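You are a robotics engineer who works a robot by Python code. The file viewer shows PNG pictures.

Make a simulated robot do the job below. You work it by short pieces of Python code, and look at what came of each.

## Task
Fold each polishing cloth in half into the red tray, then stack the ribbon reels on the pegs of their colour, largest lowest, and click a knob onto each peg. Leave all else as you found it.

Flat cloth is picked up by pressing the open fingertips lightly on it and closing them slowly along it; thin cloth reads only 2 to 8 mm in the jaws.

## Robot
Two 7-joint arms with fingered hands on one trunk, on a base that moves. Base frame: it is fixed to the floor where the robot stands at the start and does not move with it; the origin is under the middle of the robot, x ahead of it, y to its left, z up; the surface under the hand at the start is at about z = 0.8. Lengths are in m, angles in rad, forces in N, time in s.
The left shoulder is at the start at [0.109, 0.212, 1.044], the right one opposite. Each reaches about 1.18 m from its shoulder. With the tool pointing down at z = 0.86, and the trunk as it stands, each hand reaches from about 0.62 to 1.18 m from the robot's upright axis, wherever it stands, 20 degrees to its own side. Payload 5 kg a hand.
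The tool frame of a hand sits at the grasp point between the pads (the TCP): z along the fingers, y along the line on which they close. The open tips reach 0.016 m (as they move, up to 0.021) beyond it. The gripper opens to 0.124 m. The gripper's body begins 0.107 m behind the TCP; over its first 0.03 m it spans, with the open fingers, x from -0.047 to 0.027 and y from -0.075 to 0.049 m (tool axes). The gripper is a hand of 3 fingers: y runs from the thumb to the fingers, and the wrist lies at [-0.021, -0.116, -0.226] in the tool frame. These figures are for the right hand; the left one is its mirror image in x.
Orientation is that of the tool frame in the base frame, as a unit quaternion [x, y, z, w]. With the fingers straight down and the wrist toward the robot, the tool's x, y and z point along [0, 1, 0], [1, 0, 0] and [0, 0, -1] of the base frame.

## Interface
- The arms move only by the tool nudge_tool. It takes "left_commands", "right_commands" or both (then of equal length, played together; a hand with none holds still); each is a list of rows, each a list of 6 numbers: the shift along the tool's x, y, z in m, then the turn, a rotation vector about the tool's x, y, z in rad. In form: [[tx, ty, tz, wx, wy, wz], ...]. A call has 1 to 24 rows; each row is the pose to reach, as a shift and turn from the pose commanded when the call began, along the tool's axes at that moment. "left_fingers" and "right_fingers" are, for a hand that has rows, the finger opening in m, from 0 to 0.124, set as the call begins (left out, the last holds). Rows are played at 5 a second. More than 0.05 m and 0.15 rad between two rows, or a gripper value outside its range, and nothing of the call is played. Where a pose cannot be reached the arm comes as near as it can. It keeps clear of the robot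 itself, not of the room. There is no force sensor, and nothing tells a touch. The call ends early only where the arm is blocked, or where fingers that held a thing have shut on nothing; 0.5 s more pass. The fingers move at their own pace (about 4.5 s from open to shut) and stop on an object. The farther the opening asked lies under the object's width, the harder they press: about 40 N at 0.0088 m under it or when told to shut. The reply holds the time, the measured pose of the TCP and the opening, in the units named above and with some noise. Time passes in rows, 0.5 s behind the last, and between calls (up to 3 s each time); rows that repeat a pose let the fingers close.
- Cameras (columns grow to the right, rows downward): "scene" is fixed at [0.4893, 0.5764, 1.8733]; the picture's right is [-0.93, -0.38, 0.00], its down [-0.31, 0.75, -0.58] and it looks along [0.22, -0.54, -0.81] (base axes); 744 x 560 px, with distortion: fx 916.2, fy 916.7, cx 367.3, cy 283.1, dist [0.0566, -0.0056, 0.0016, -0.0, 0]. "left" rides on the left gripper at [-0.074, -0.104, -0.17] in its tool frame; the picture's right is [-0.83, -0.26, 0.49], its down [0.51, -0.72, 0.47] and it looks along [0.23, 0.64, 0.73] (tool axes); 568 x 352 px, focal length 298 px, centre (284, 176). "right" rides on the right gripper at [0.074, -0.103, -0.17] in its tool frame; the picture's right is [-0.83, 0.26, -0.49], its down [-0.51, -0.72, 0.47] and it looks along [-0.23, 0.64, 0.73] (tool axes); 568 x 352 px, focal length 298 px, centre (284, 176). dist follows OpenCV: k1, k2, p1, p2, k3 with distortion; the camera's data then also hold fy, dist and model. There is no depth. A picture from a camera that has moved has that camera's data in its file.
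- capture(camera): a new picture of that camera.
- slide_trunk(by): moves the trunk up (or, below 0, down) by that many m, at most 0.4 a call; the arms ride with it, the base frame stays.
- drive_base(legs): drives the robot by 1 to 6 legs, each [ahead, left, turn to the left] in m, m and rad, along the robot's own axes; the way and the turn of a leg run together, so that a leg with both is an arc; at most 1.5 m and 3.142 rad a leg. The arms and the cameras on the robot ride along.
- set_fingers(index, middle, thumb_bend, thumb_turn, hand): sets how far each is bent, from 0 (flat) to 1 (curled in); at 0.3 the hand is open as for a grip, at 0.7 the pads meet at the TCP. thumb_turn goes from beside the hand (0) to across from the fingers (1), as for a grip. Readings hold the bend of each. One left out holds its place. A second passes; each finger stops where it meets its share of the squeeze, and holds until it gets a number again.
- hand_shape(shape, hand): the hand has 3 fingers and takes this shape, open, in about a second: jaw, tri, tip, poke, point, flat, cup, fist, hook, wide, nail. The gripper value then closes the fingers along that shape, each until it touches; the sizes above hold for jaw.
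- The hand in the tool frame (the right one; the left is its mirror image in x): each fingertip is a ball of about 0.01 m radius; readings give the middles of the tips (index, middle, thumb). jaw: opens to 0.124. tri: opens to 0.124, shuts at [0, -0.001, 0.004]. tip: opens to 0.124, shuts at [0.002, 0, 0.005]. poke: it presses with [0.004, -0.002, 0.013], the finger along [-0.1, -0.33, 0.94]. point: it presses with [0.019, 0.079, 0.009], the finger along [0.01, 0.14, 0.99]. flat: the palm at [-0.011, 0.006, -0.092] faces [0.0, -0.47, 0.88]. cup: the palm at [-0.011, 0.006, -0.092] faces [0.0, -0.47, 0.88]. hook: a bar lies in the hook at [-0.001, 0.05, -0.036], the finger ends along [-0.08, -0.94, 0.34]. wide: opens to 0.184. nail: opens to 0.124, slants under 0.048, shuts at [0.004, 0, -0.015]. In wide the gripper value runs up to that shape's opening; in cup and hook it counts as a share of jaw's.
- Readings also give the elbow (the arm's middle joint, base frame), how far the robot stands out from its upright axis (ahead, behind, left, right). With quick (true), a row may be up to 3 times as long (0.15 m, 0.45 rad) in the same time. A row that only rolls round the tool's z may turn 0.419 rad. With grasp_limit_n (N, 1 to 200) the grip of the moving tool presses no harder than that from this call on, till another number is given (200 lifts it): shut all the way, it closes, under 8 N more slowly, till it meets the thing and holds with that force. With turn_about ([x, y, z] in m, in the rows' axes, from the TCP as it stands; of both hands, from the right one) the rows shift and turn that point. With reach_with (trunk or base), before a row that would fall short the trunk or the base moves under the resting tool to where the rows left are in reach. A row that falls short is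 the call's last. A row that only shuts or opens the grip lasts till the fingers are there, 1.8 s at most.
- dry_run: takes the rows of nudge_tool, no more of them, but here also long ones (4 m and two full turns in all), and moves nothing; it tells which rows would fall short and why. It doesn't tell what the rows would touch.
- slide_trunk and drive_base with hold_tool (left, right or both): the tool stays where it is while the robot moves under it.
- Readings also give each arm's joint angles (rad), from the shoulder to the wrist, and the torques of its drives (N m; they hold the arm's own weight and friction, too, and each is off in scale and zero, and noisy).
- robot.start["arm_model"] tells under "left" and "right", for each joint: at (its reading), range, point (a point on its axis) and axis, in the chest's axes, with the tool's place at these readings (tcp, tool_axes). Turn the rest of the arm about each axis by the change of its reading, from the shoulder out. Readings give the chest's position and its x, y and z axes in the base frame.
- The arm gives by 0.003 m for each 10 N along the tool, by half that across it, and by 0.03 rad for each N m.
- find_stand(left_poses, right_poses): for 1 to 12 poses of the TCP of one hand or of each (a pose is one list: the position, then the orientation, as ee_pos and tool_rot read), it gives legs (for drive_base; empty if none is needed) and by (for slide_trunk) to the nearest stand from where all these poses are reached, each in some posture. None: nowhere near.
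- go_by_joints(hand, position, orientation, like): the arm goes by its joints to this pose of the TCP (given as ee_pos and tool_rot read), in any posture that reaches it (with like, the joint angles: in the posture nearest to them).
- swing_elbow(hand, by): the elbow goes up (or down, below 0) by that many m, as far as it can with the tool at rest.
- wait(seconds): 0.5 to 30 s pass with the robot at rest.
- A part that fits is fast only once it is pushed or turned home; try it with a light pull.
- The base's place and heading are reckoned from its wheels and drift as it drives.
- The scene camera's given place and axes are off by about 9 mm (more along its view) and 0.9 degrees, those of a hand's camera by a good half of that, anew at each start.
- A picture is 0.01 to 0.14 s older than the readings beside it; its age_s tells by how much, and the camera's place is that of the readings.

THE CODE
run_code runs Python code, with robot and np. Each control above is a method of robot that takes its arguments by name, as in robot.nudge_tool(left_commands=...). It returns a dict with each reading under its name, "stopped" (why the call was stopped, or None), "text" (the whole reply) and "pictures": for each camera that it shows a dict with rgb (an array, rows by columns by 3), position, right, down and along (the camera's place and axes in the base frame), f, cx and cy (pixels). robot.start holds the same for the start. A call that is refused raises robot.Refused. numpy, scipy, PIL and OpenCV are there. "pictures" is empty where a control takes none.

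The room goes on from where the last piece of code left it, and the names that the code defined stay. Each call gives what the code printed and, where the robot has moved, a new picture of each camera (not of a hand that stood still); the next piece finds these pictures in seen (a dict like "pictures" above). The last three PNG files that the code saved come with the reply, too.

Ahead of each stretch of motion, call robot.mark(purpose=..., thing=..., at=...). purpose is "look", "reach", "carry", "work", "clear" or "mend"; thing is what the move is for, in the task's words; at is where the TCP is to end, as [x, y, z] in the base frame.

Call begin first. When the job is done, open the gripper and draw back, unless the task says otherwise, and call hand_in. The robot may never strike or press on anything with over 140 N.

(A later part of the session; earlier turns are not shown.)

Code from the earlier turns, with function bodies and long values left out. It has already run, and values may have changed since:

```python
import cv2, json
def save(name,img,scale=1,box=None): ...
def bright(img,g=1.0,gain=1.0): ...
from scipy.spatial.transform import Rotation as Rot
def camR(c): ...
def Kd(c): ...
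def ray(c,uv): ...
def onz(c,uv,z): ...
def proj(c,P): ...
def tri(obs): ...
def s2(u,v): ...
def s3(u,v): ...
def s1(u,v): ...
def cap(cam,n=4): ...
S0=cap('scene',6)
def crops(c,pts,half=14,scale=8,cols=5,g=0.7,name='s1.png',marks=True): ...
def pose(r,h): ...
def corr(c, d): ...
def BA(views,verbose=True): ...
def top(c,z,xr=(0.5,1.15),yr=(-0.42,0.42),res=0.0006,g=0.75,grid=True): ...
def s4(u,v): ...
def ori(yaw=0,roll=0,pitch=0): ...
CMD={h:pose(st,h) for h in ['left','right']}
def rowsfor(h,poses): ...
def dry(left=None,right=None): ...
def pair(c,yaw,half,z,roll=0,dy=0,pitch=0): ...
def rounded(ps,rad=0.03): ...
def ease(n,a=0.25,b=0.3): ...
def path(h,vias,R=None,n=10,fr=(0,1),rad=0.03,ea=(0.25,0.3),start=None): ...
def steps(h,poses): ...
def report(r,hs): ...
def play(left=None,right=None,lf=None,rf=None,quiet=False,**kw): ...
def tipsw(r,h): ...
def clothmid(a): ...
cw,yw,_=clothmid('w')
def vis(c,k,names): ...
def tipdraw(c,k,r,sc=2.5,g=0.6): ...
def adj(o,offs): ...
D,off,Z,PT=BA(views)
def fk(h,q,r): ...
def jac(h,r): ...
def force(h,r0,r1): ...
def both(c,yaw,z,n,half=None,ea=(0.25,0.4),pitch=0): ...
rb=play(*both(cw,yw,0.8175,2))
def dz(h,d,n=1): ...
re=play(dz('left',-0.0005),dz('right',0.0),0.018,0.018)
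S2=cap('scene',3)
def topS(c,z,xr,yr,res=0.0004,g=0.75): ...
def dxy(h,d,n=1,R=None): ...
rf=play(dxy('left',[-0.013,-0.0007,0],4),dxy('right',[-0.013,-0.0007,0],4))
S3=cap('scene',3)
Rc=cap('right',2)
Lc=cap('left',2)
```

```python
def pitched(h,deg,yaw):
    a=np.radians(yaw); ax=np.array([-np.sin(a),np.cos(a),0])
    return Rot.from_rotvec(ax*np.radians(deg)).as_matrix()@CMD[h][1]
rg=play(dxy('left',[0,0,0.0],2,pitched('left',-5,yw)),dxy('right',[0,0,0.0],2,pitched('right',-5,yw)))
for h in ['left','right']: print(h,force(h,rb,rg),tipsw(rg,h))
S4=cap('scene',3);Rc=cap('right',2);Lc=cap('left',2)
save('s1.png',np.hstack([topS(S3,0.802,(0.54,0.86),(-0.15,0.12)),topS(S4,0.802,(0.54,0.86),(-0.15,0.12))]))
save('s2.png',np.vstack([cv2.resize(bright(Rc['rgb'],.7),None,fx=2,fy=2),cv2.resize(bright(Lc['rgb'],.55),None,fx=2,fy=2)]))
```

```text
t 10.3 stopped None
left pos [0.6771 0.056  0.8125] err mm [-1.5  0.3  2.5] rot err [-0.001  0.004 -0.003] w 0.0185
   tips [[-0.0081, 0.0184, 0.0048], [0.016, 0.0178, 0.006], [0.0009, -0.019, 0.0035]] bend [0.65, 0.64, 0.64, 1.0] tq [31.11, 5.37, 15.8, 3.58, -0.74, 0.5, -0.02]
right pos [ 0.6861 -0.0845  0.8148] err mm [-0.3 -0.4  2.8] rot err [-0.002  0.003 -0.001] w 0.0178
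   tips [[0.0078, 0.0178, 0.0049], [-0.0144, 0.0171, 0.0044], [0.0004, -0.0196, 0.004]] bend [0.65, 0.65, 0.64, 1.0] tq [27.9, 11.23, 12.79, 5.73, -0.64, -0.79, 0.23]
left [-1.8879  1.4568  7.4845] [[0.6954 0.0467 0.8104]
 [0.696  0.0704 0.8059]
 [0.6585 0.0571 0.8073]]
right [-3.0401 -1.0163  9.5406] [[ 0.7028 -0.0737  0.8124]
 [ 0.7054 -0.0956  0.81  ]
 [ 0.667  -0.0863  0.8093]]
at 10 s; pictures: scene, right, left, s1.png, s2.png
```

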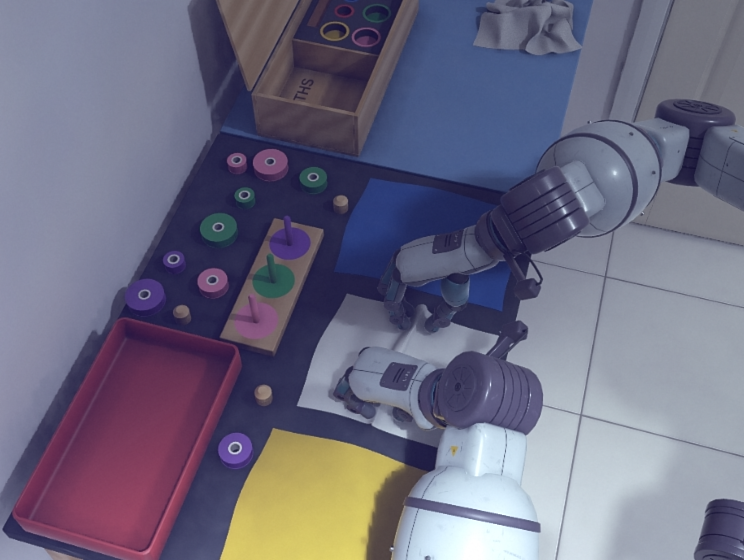

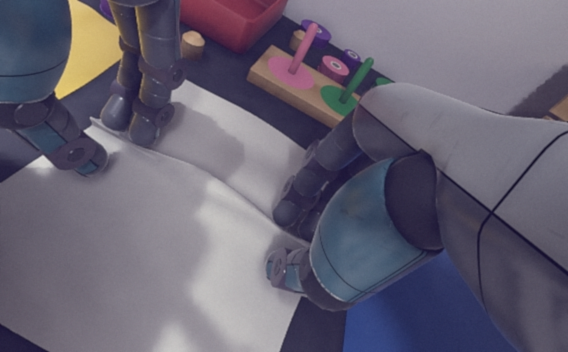

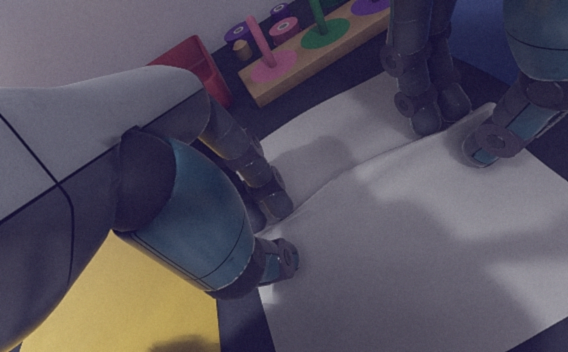

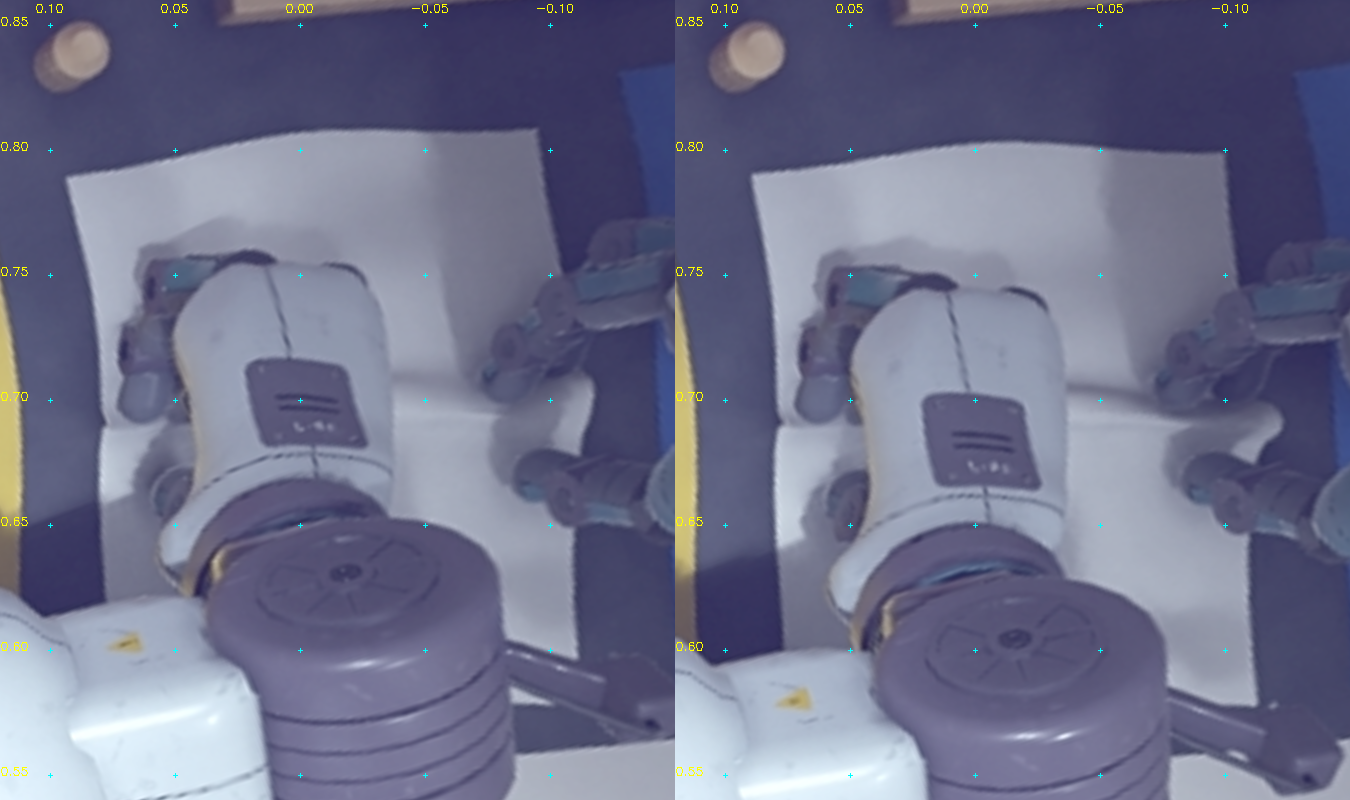

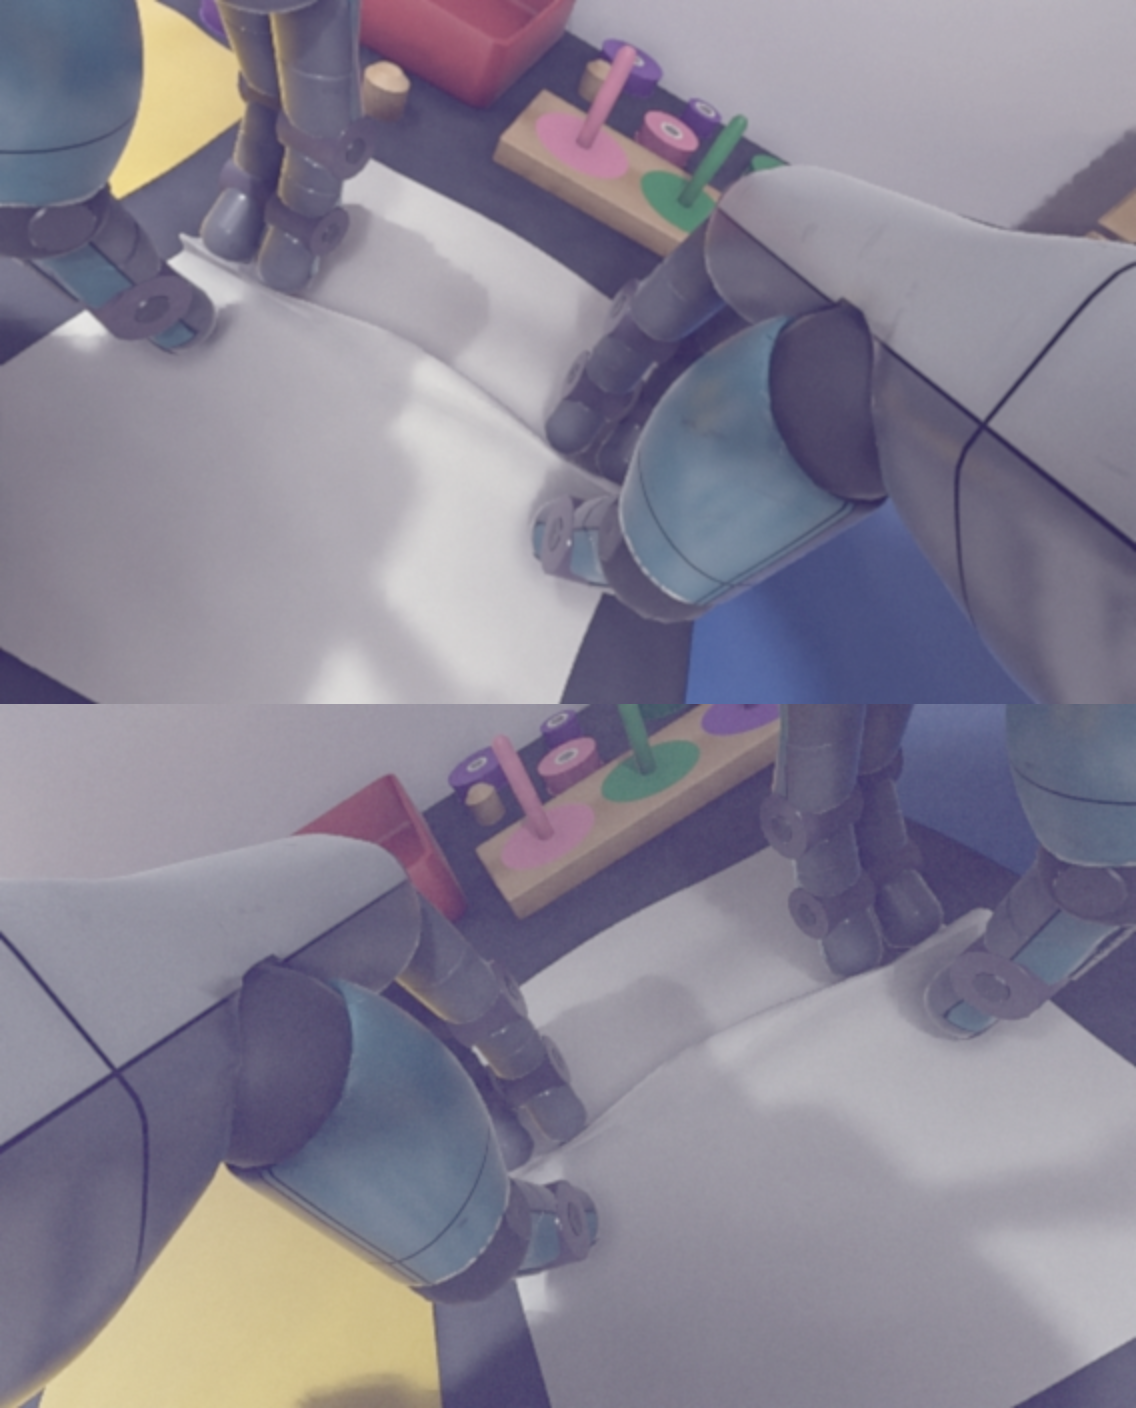

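```python
rh=play(dz('left',0.0005),dz('right',0.0008),0.0,0.0)
for h in ['left','right']: print(h,force(h,rb,rh),tipsw(rh,h))
S5=cap('scene',3);Rc=cap('right',2);Lc=cap('left',2)
save('s1.png',np.hstack([topS(S4,0.802,(0.54,0.86),(-0.15,0.12)),topS(S5,0.802,(0.54,0.86),(-0.15,0.12))]))
save('s2.png',np.vstack([cv2.resize(bright(Rc['rgb'],.7),None,fx=2,fy=2),cv2.resize(bright(Lc['rgb'],.55),None,fx=2,fy=2)]))
```

```text
t 12.3 stopped None
left pos [0.6776 0.0555 0.8127] err mm [-1.  -0.2  2.2] rot err [-0.003 -0.003 -0.004] w 0.0
   tips [[-0.0084, 0.0027, 0.0043], [0.0147, -0.0009, 0.0031], [0.0013, -0.0065, 0.0007]] bend [0.71, 0.72, 0.69, 1.0] tq [32.1, 6.82, 15.92, 3.11, -0.67, -0.08, -0.16]
right pos [ 0.6863 -0.0842  0.8133] err mm [-0.1 -0.1  0.5] rot err [0.001 0.003 0.002] w 0.0
   tips [[0.0089, 0.0043, 0.0056], [-0.0131, 0.0009, 0.0026], [0.0008, -0.0099, 0.0024]] bend [0.71, 0.72, 0.68, 1.0] tq [30.18, 12.17, 15.0, 7.9, -0.93, -0.87, 0.28]
left [-0.6796 -1.2515  6.4288] [[0.6803 0.0465 0.8098]
 [0.6777 0.0697 0.8076]
 [0.6713 0.0569 0.8112]]
right [-0.2223  1.0991  3.8245] [[ 0.6895 -0.0741  0.8093]
 [ 0.6894 -0.0965  0.8091]
 [ 0.6766 -0.0845  0.8102]]
at 12 s; pictures: scene, right, left, s1.png, s2.png
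```

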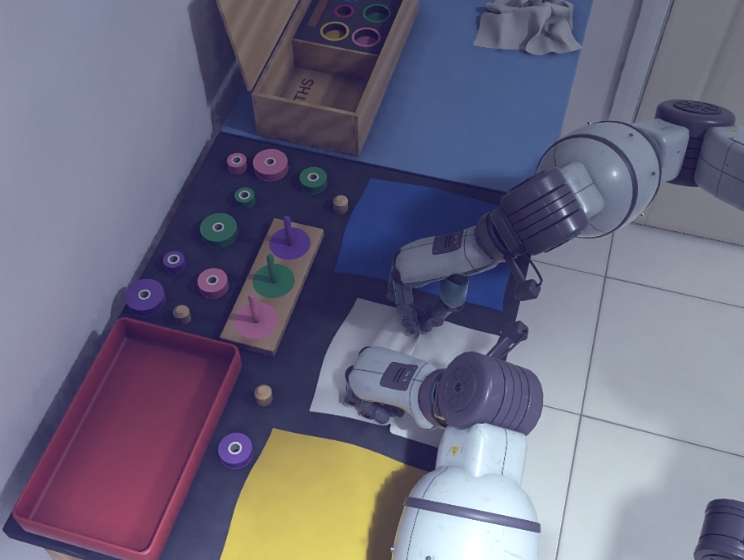

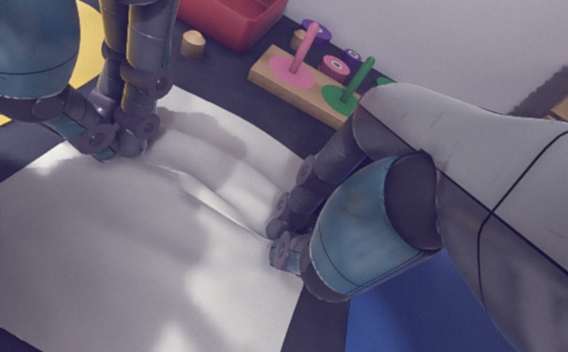

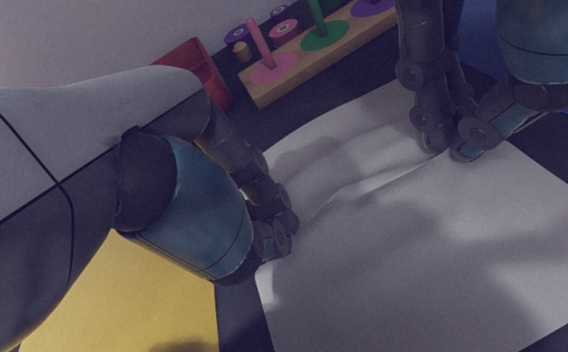

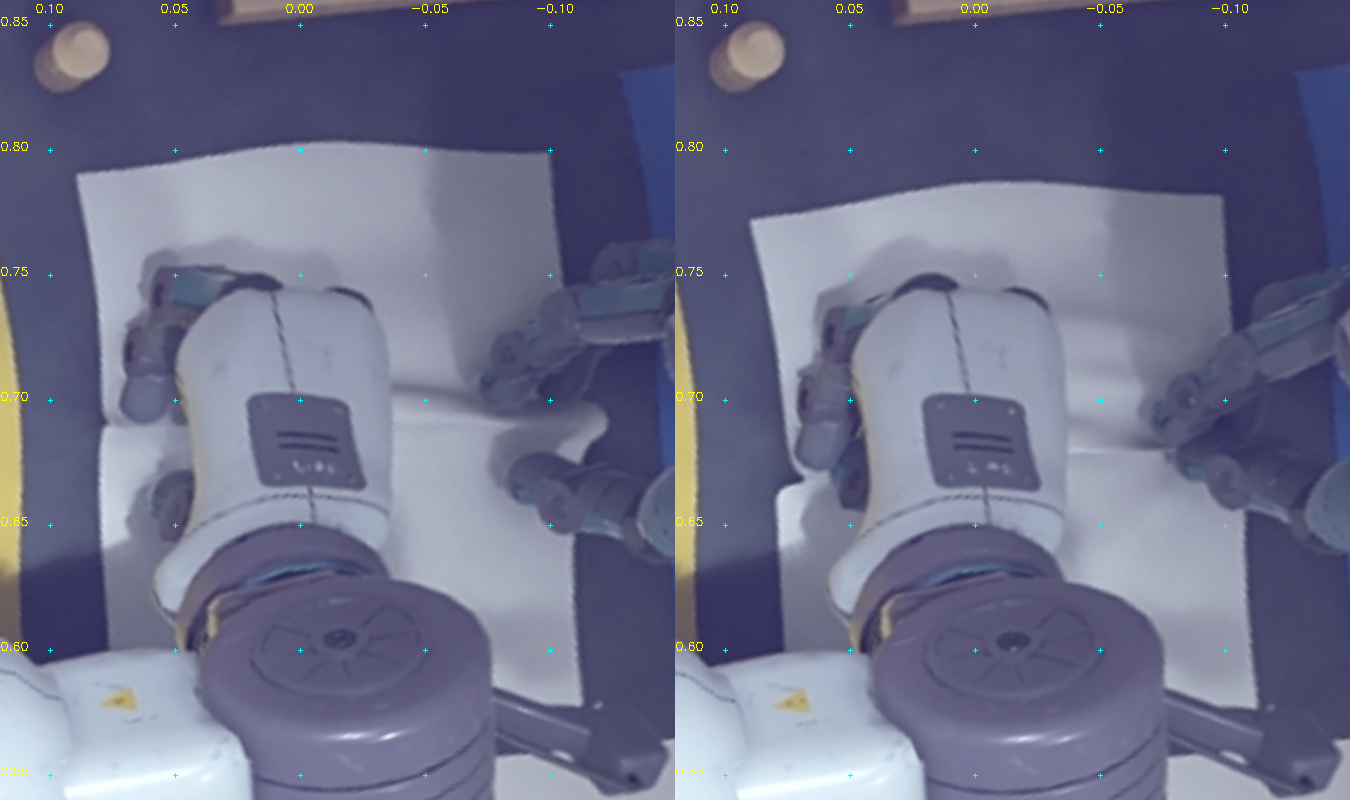

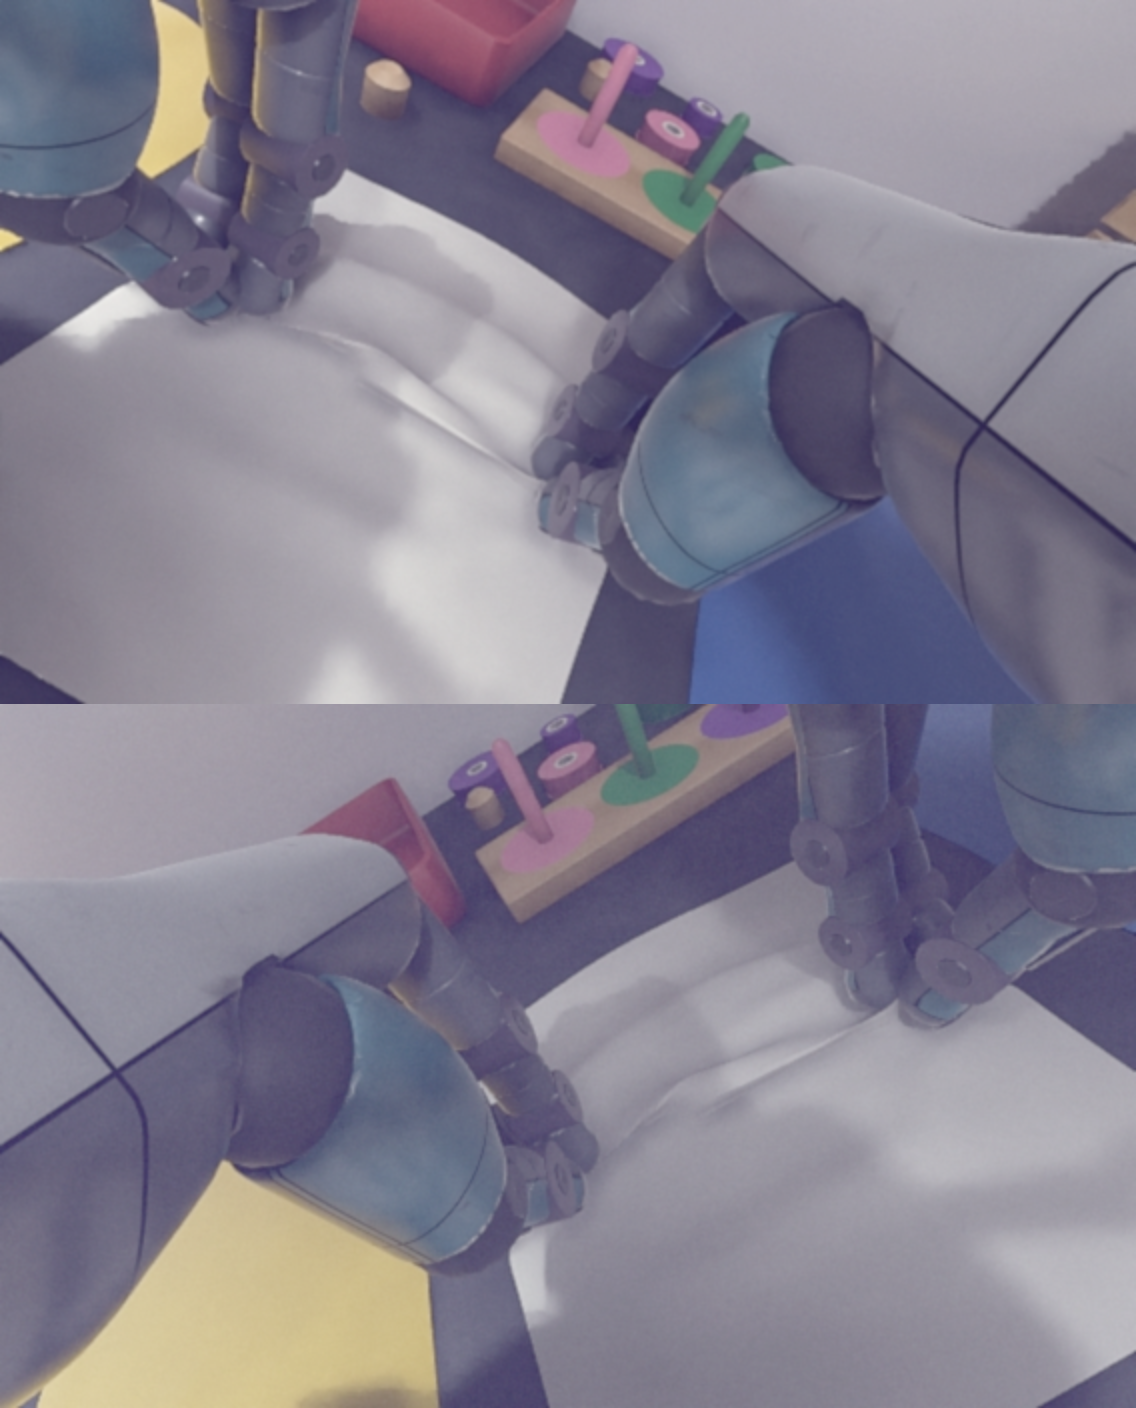

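```python
robot.mark(purpose='work',thing='white polishing cloth',at=[float(x) for x in CMD['right'][0]+[0,0,0.13]])
ri=play(dxy('left',[0,0,0.04],5),dxy('right',[0,0,0.038],5))
Rc=cap('right',2);Lc=cap('left',2)
def two(Rc,Lc,name='s2.png'): save(name,np.vstack([cv2.resize(bright(Rc['rgb'],.7),None,fx=2,fy=2,interpolation=cv2.INTER_CUBIC),cv2.resize(bright(Lc['rgb'],.55),None,fx=2,fy=2,interpolation=cv2.INTER_CUBIC)]))
two(Rc,Lc)
```

```text
t 14.0 stopped None
left pos [0.6781 0.0556 0.8499] err mm [-0.5 -0.1 -0.6] rot err [-0.001  0.001 -0.001] w 0.0
   tips [[-0.0091, 0.0034, 0.0048], [0.0158, -0.0029, 0.0021], [0.0013, -0.007, 0.0015]] bend [0.7, 0.73, 0.7, 1.0] tq [35.73, 4.78, 17.69, 3.86, -1.1, 0.66, -0.06]
right pos [ 0.6864 -0.0844  0.8501] err mm [-0.  -0.3 -0.7] rot err [0.001 0.003 0.002] w 0.0
   tips [[0.0096, 0.0032, 0.0054], [-0.016, 0.0, 0.0033], [0.0011, -0.0106, 0.0031]] bend [0.7, 0.72, 0.69, 1.0] tq [31.82, 10.35, 15.56, 5.82, -0.91, -1.2, 0.35]
at 14 s; pictures: scene, right, left, s2.png
```

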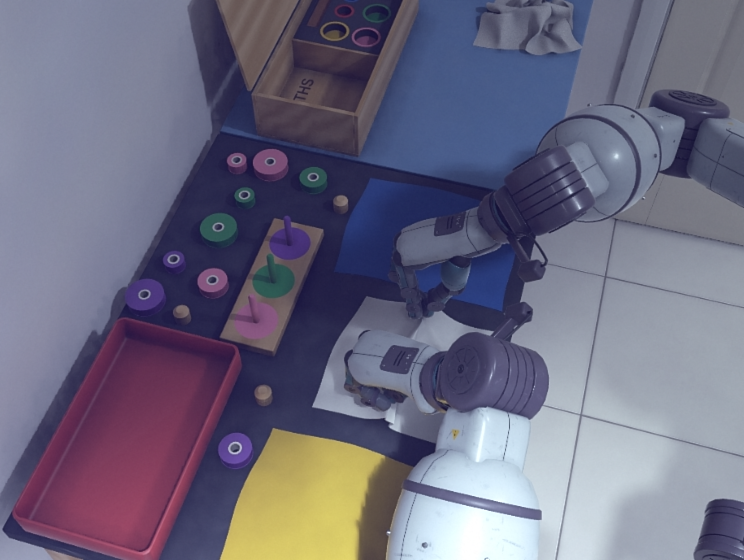

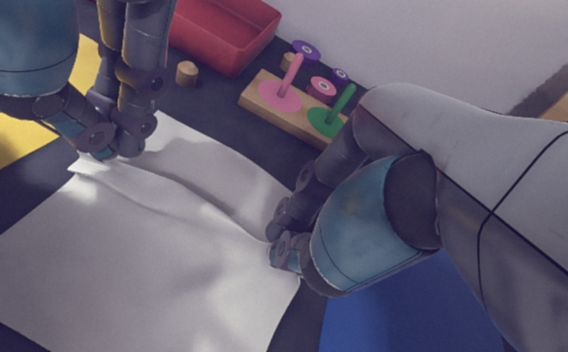

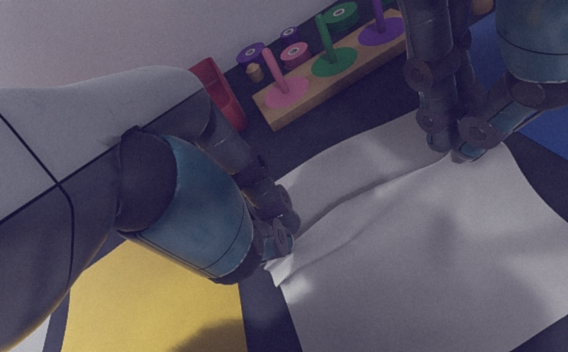

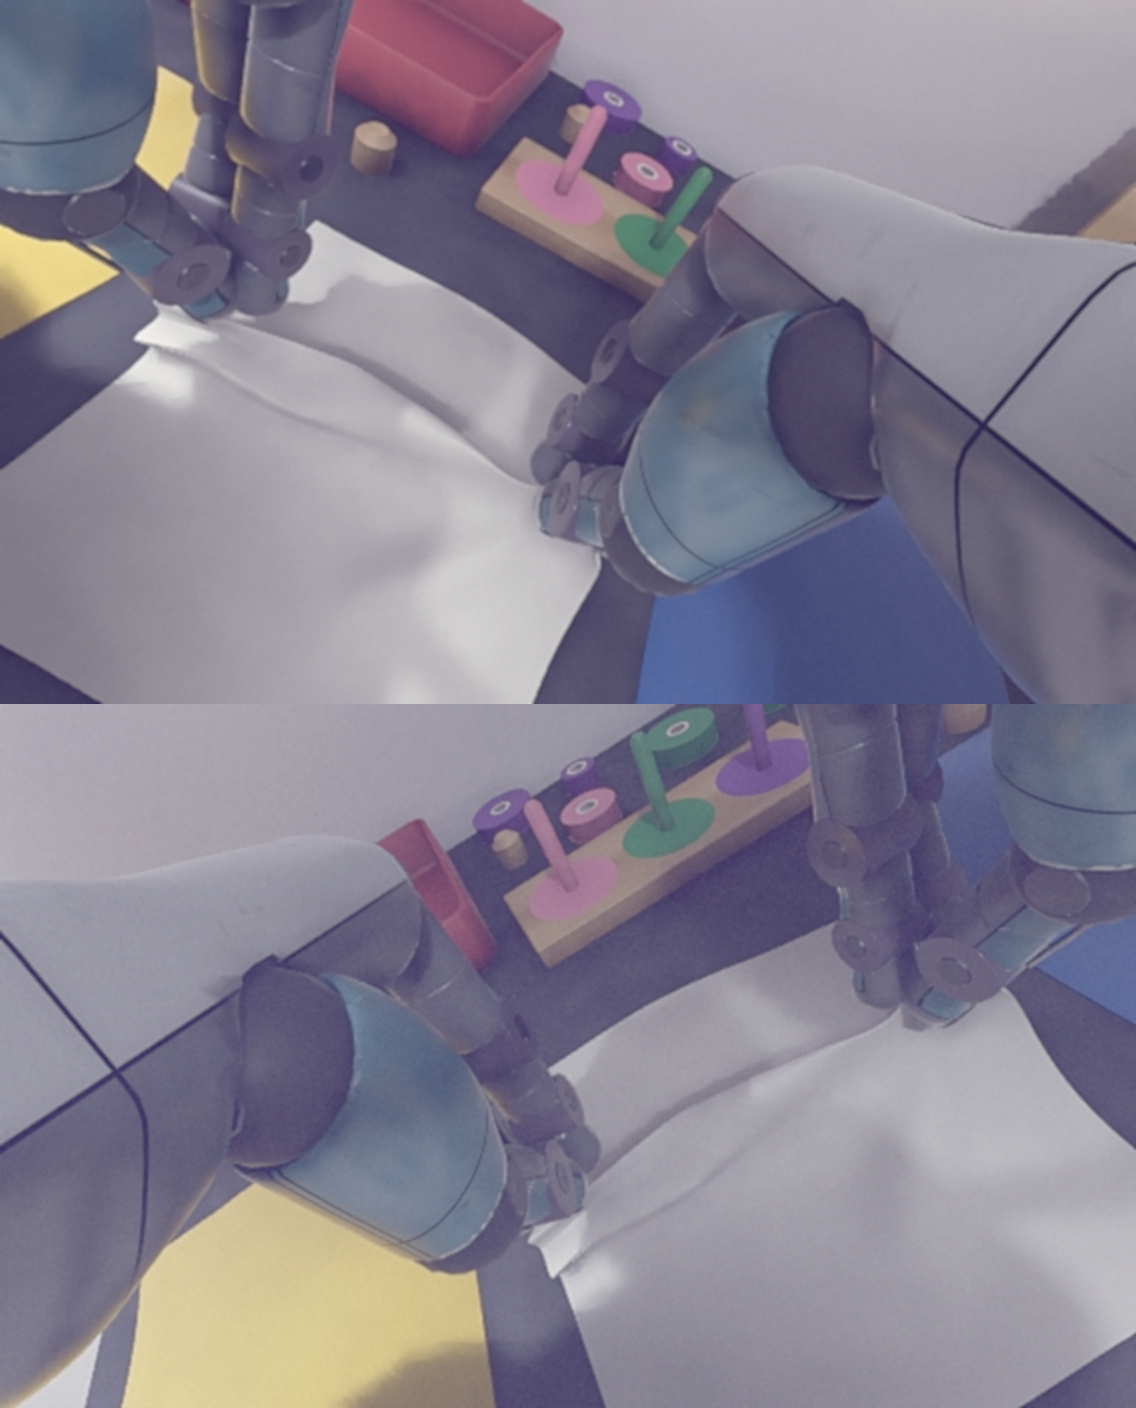

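```python
S6=cap('scene',4);Rc=cap('right',4);Lc=cap('left',4)
save('s1.png',np.hstack([topS(S6,0.803,(0.54,0.86),(-0.12,0.12),g=0.9),top(corr(Rc,D['right']),0.803,(0.54,0.86),(-0.12,0.12),0.0004,1.0),top(corr(Lc,D['left']),0.803,(0.54,0.86),(-0.12,0.12),0.0004,0.6)]))
save('s2.png',bright(Rc['rgb'],1.2,1.1),6,(30,90,230,240))
save('s3.png',bright(Lc['rgb'],0.9,1.6),6,(220,160,400,320))
```

```text
at 14 s; pictures: s1.png, s2.png, s3.png
```

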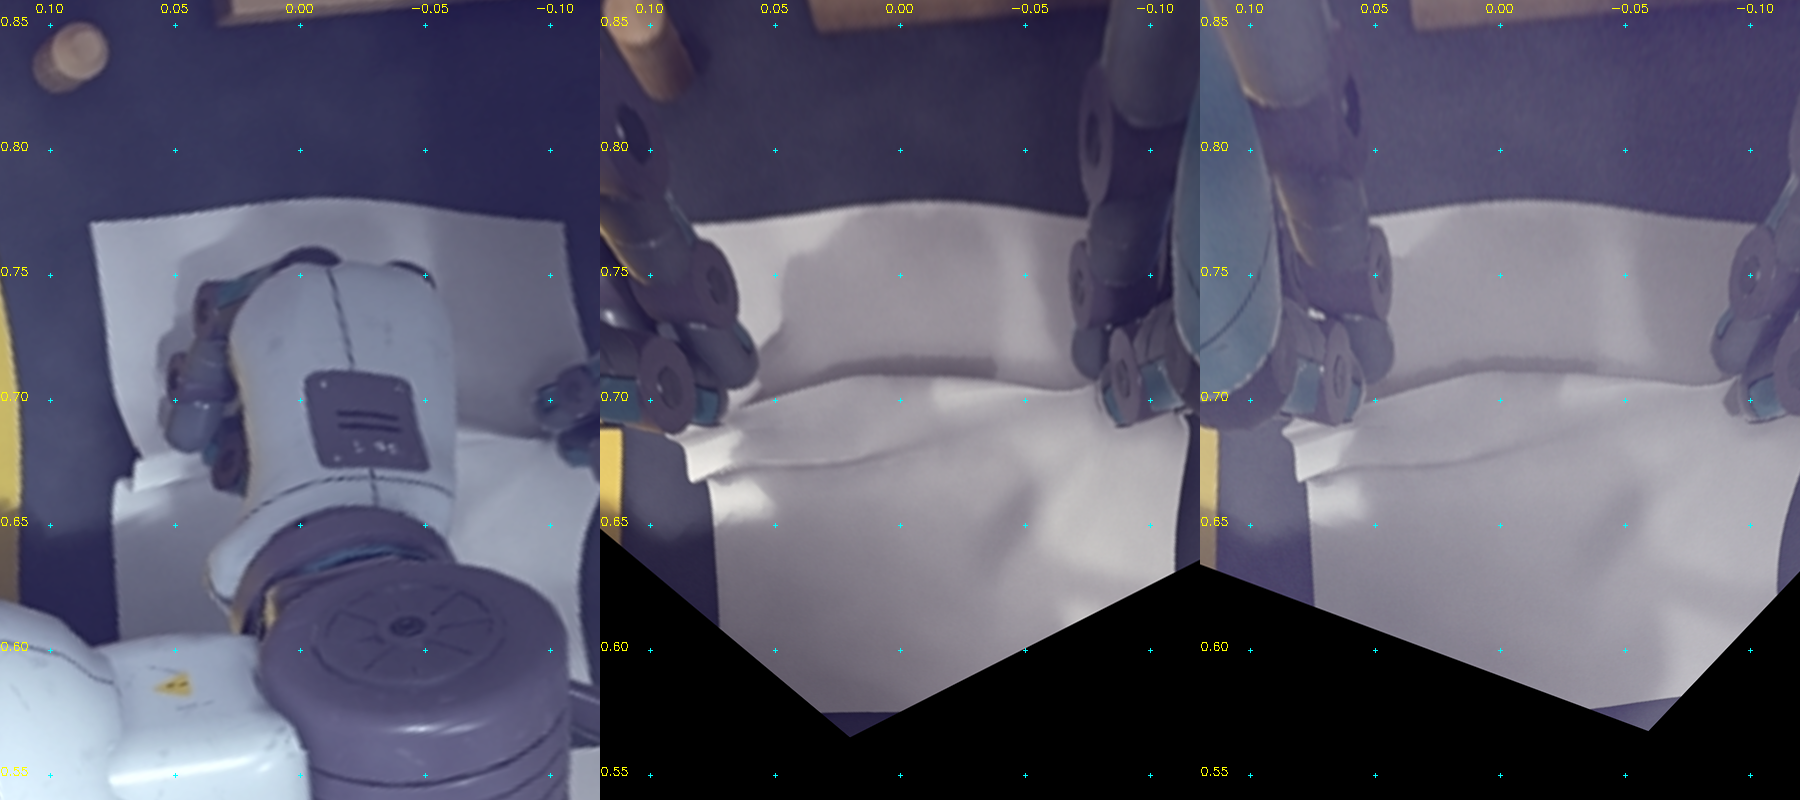

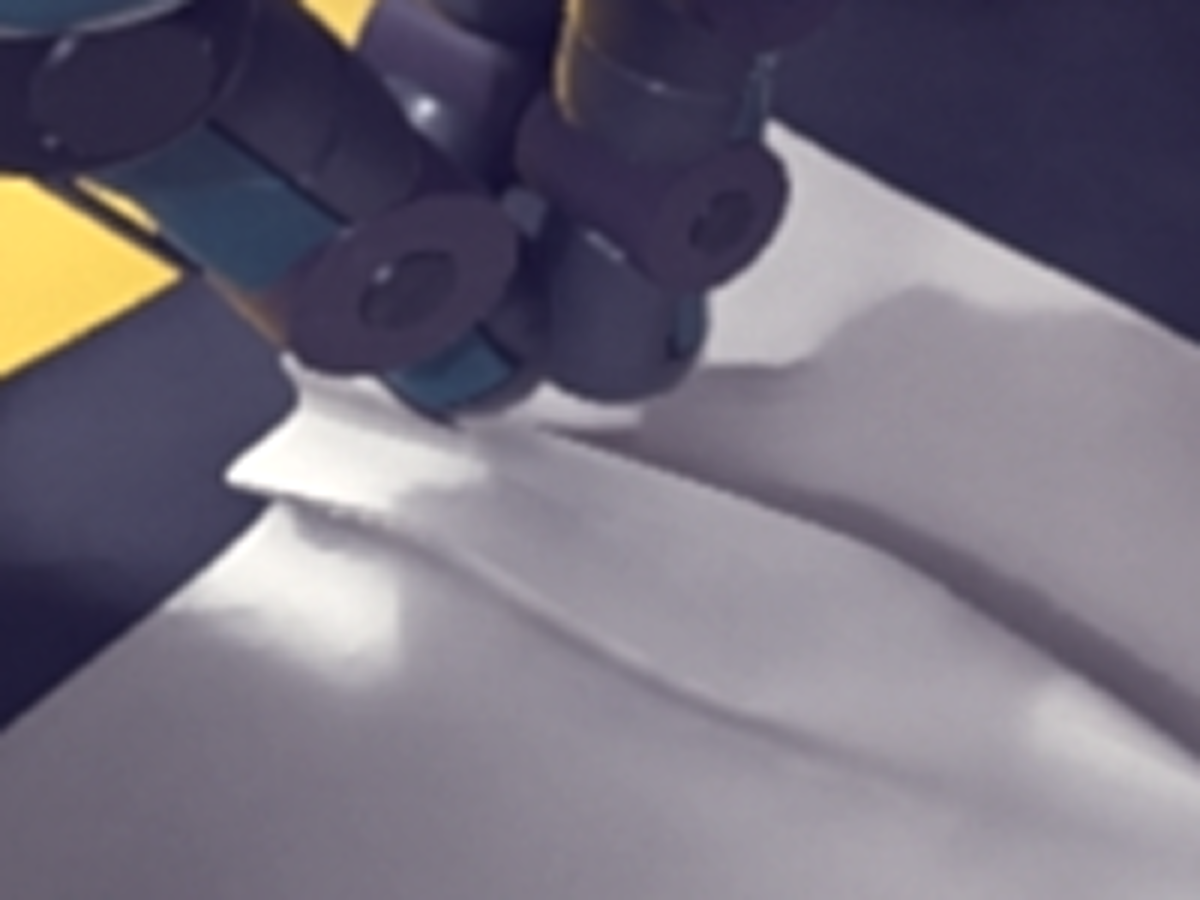

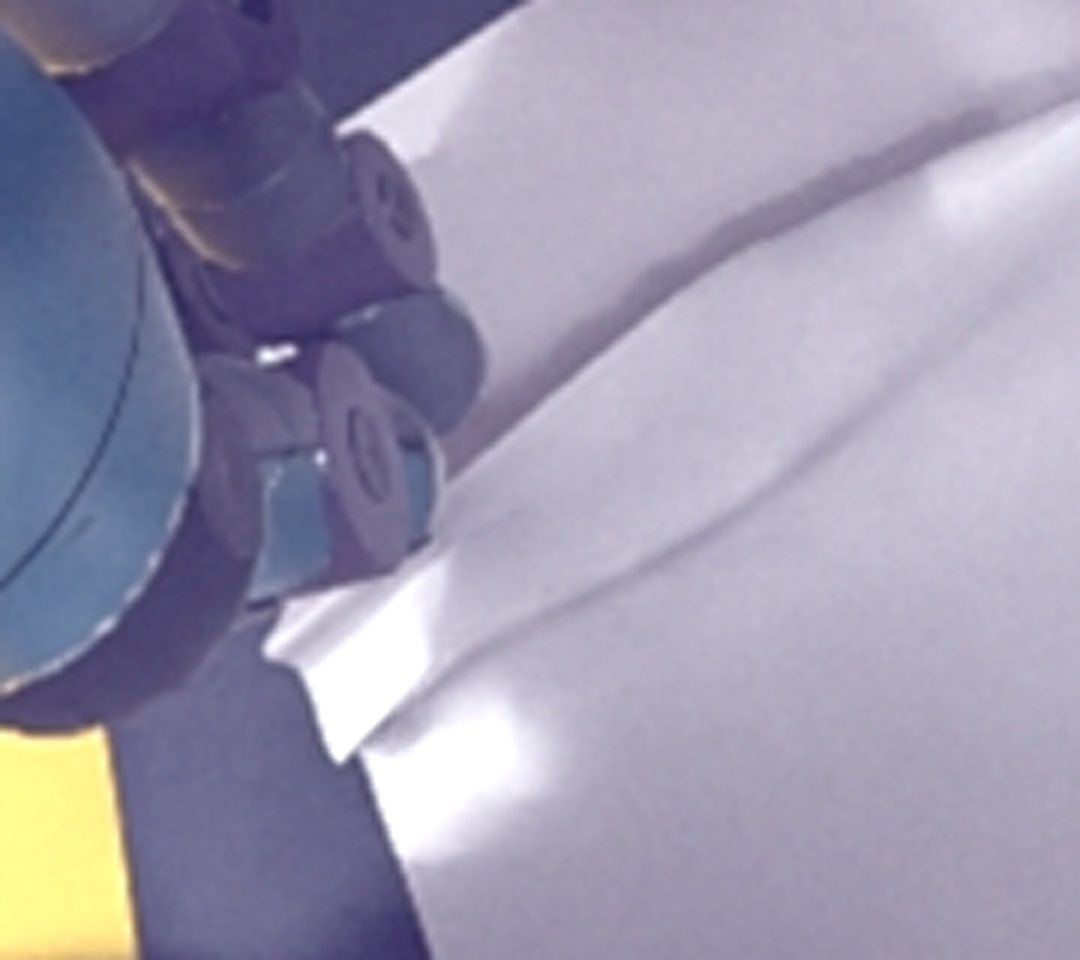

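```python
Rl=ori(-8.5,-2,-3)
tgt=np.array([0.672,0.057,0.8105])
robot.mark(purpose='mend',thing='white polishing cloth',at=[float(x) for x in tgt])
pl=path('left',[[0.673,0.057,0.848]],Rl,n=7)
rj=play(pl,None,0.034)
rk=play(path('left',[tgt],Rl,n=5,ea=(0.2,0.6)))
print(force('left',rb,rk),tipsw(rk,'left'))
S7=cap('scene',3);Rc=cap('right',2);Lc=cap('left',2)
two(Rc,Lc)
save('s1.png',topS(S7,0.803,(0.54,0.86),(-0.12,0.12),g=0.9))
```

```text
t 16.1 stopped None
left pos [0.6733 0.0568 0.8479] err mm [ 0.3 -0.2 -0.1] rot err [ 0.002  0.001 -0.003] w 0.0323
   tips [[-0.0094, 0.0265, 0.0048], [0.0163, 0.0267, 0.0054], [-0.0001, -0.0276, 0.0045]] bend [0.59, 0.59, 0.6, 1.0] tq [35.27, 5.0, 17.97, 3.01, -1.07, 0.71, 0.07]
t 17.6 stopped None
left pos [0.6717 0.0574 0.8132] err mm [-0.3  0.4  2.7] rot err [ 0.001  0.003 -0.001] w 0.0323
   tips [[-0.0091, 0.0265, 0.0051], [0.0163, 0.0267, 0.0054], [0.0008, -0.0286, 0.0035]] bend [0.59, 0.59, 0.6, 1.0] tq [31.77, 5.67, 14.98, 3.03, -0.61, 0.28, -0.14]
[-1.4516  0.5637  7.9574] [[0.6967 0.0443 0.8097]
 [0.7007 0.0694 0.8086]
 [0.6437 0.0623 0.8083]]
at 18 s; pictures: scene, left, s2.png, s1.png
```

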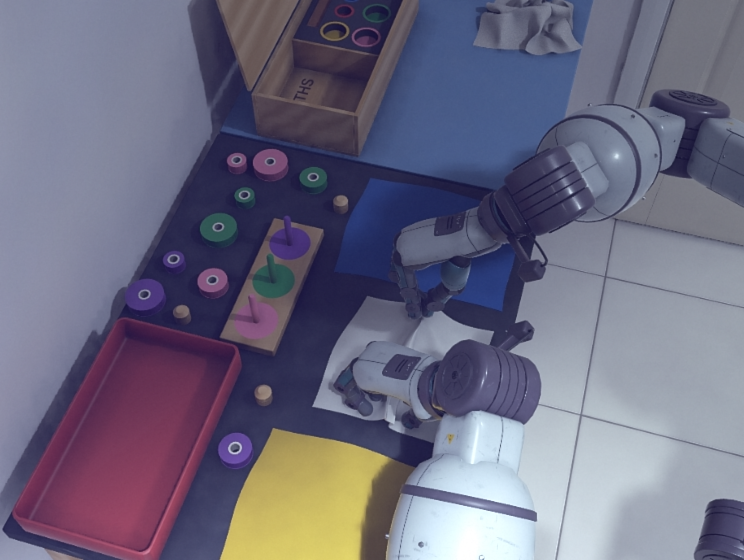

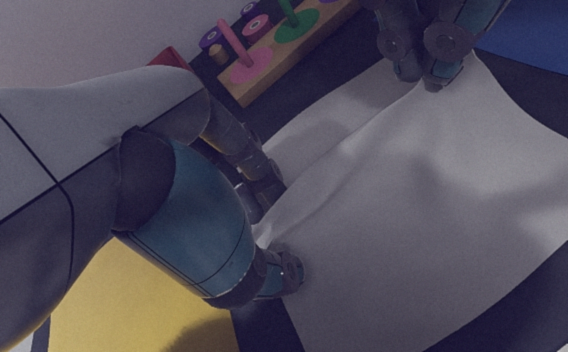

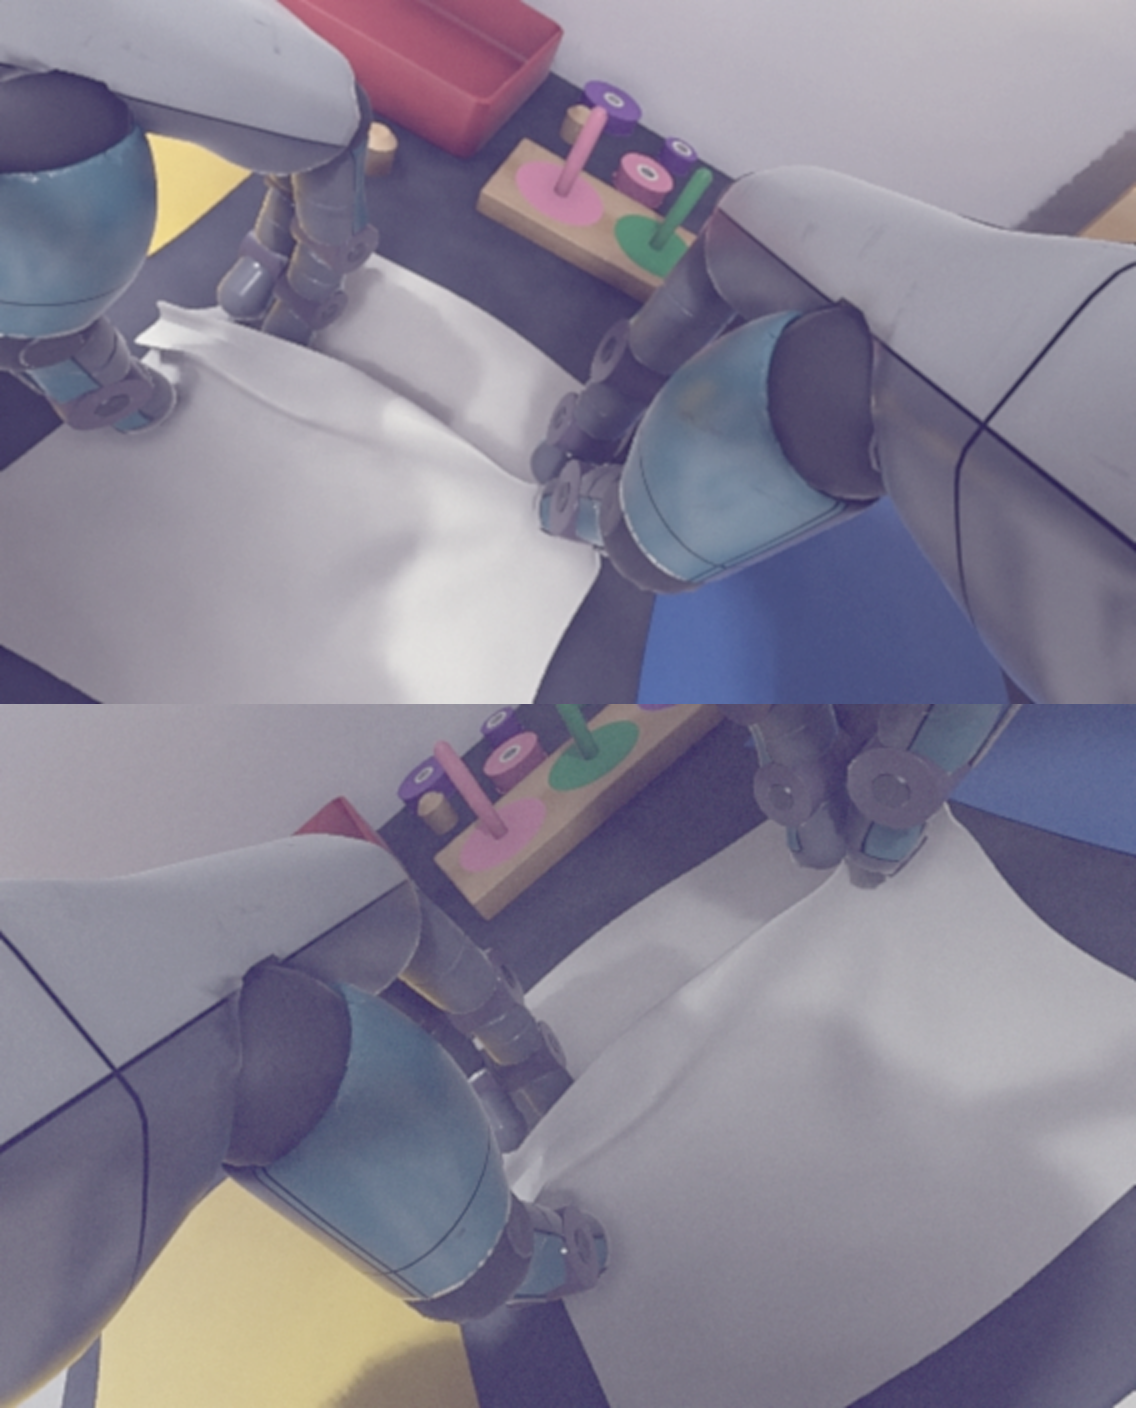

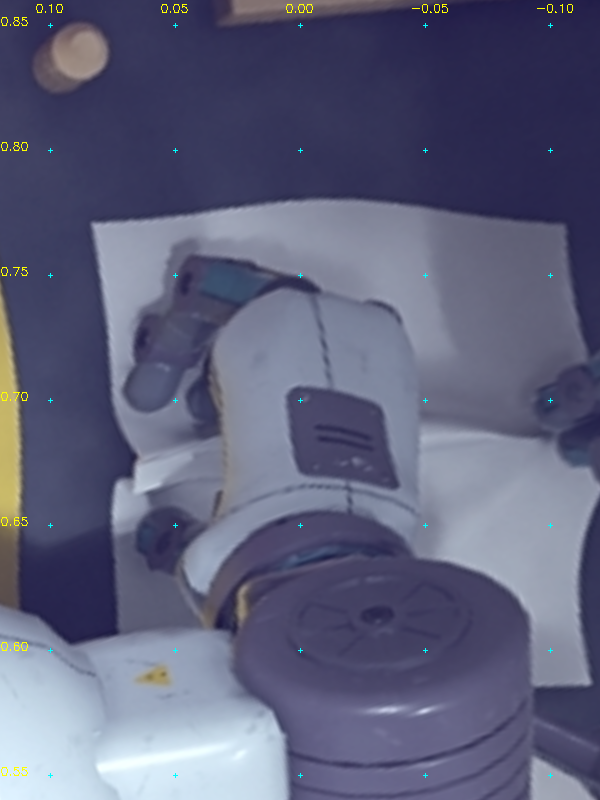

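```python
rl=play(dz('left',0.0007),None,0.0)
Rc=cap('right',2);Lc=cap('left',2);S8=cap('scene',3)
two(Rc,Lc,'s1.png')
save('s2.png',topS(S8,0.803,(0.54,0.86),(-0.12,0.12),g=0.9))
rm=play(dxy('left',[0,0,0.025],4))
Rc=cap('right',2);Lc=cap('left',2)
two(Rc,Lc,'s3.png')
```

```text
t 19.7 stopped None
left pos [0.6713 0.0573 0.8119] err mm [-0.7  0.3  0.7] rot err [ 0.002  0.001 -0.001] w 0.0
   tips [[-0.0078, -0.0007, 0.0035], [0.0137, -0.0019, 0.0019], [0.0004, -0.0189, 0.0036]] bend [0.71, 0.73, 0.64, 1.0] tq [34.12, 6.44, 17.25, 3.75, -1.16, 0.6, -0.01]
t 20.9 stopped None
left pos [0.6716 0.057  0.8364] err mm [-0.4  0.   0.2] rot err [ 0.001  0.    -0.001] w 0.0
   tips [[-0.0081, -0.0002, 0.004], [0.0142, -0.0022, 0.0034], [-0.0012, -0.0177, 0.0026]] bend [0.71, 0.73, 0.64, 1.0] tq [36.02, 4.46, 17.43, 3.26, -0.88, 0.66, 0.01]
at 21 s; pictures: scene, left, s1.png, s2.png, s3.png
```

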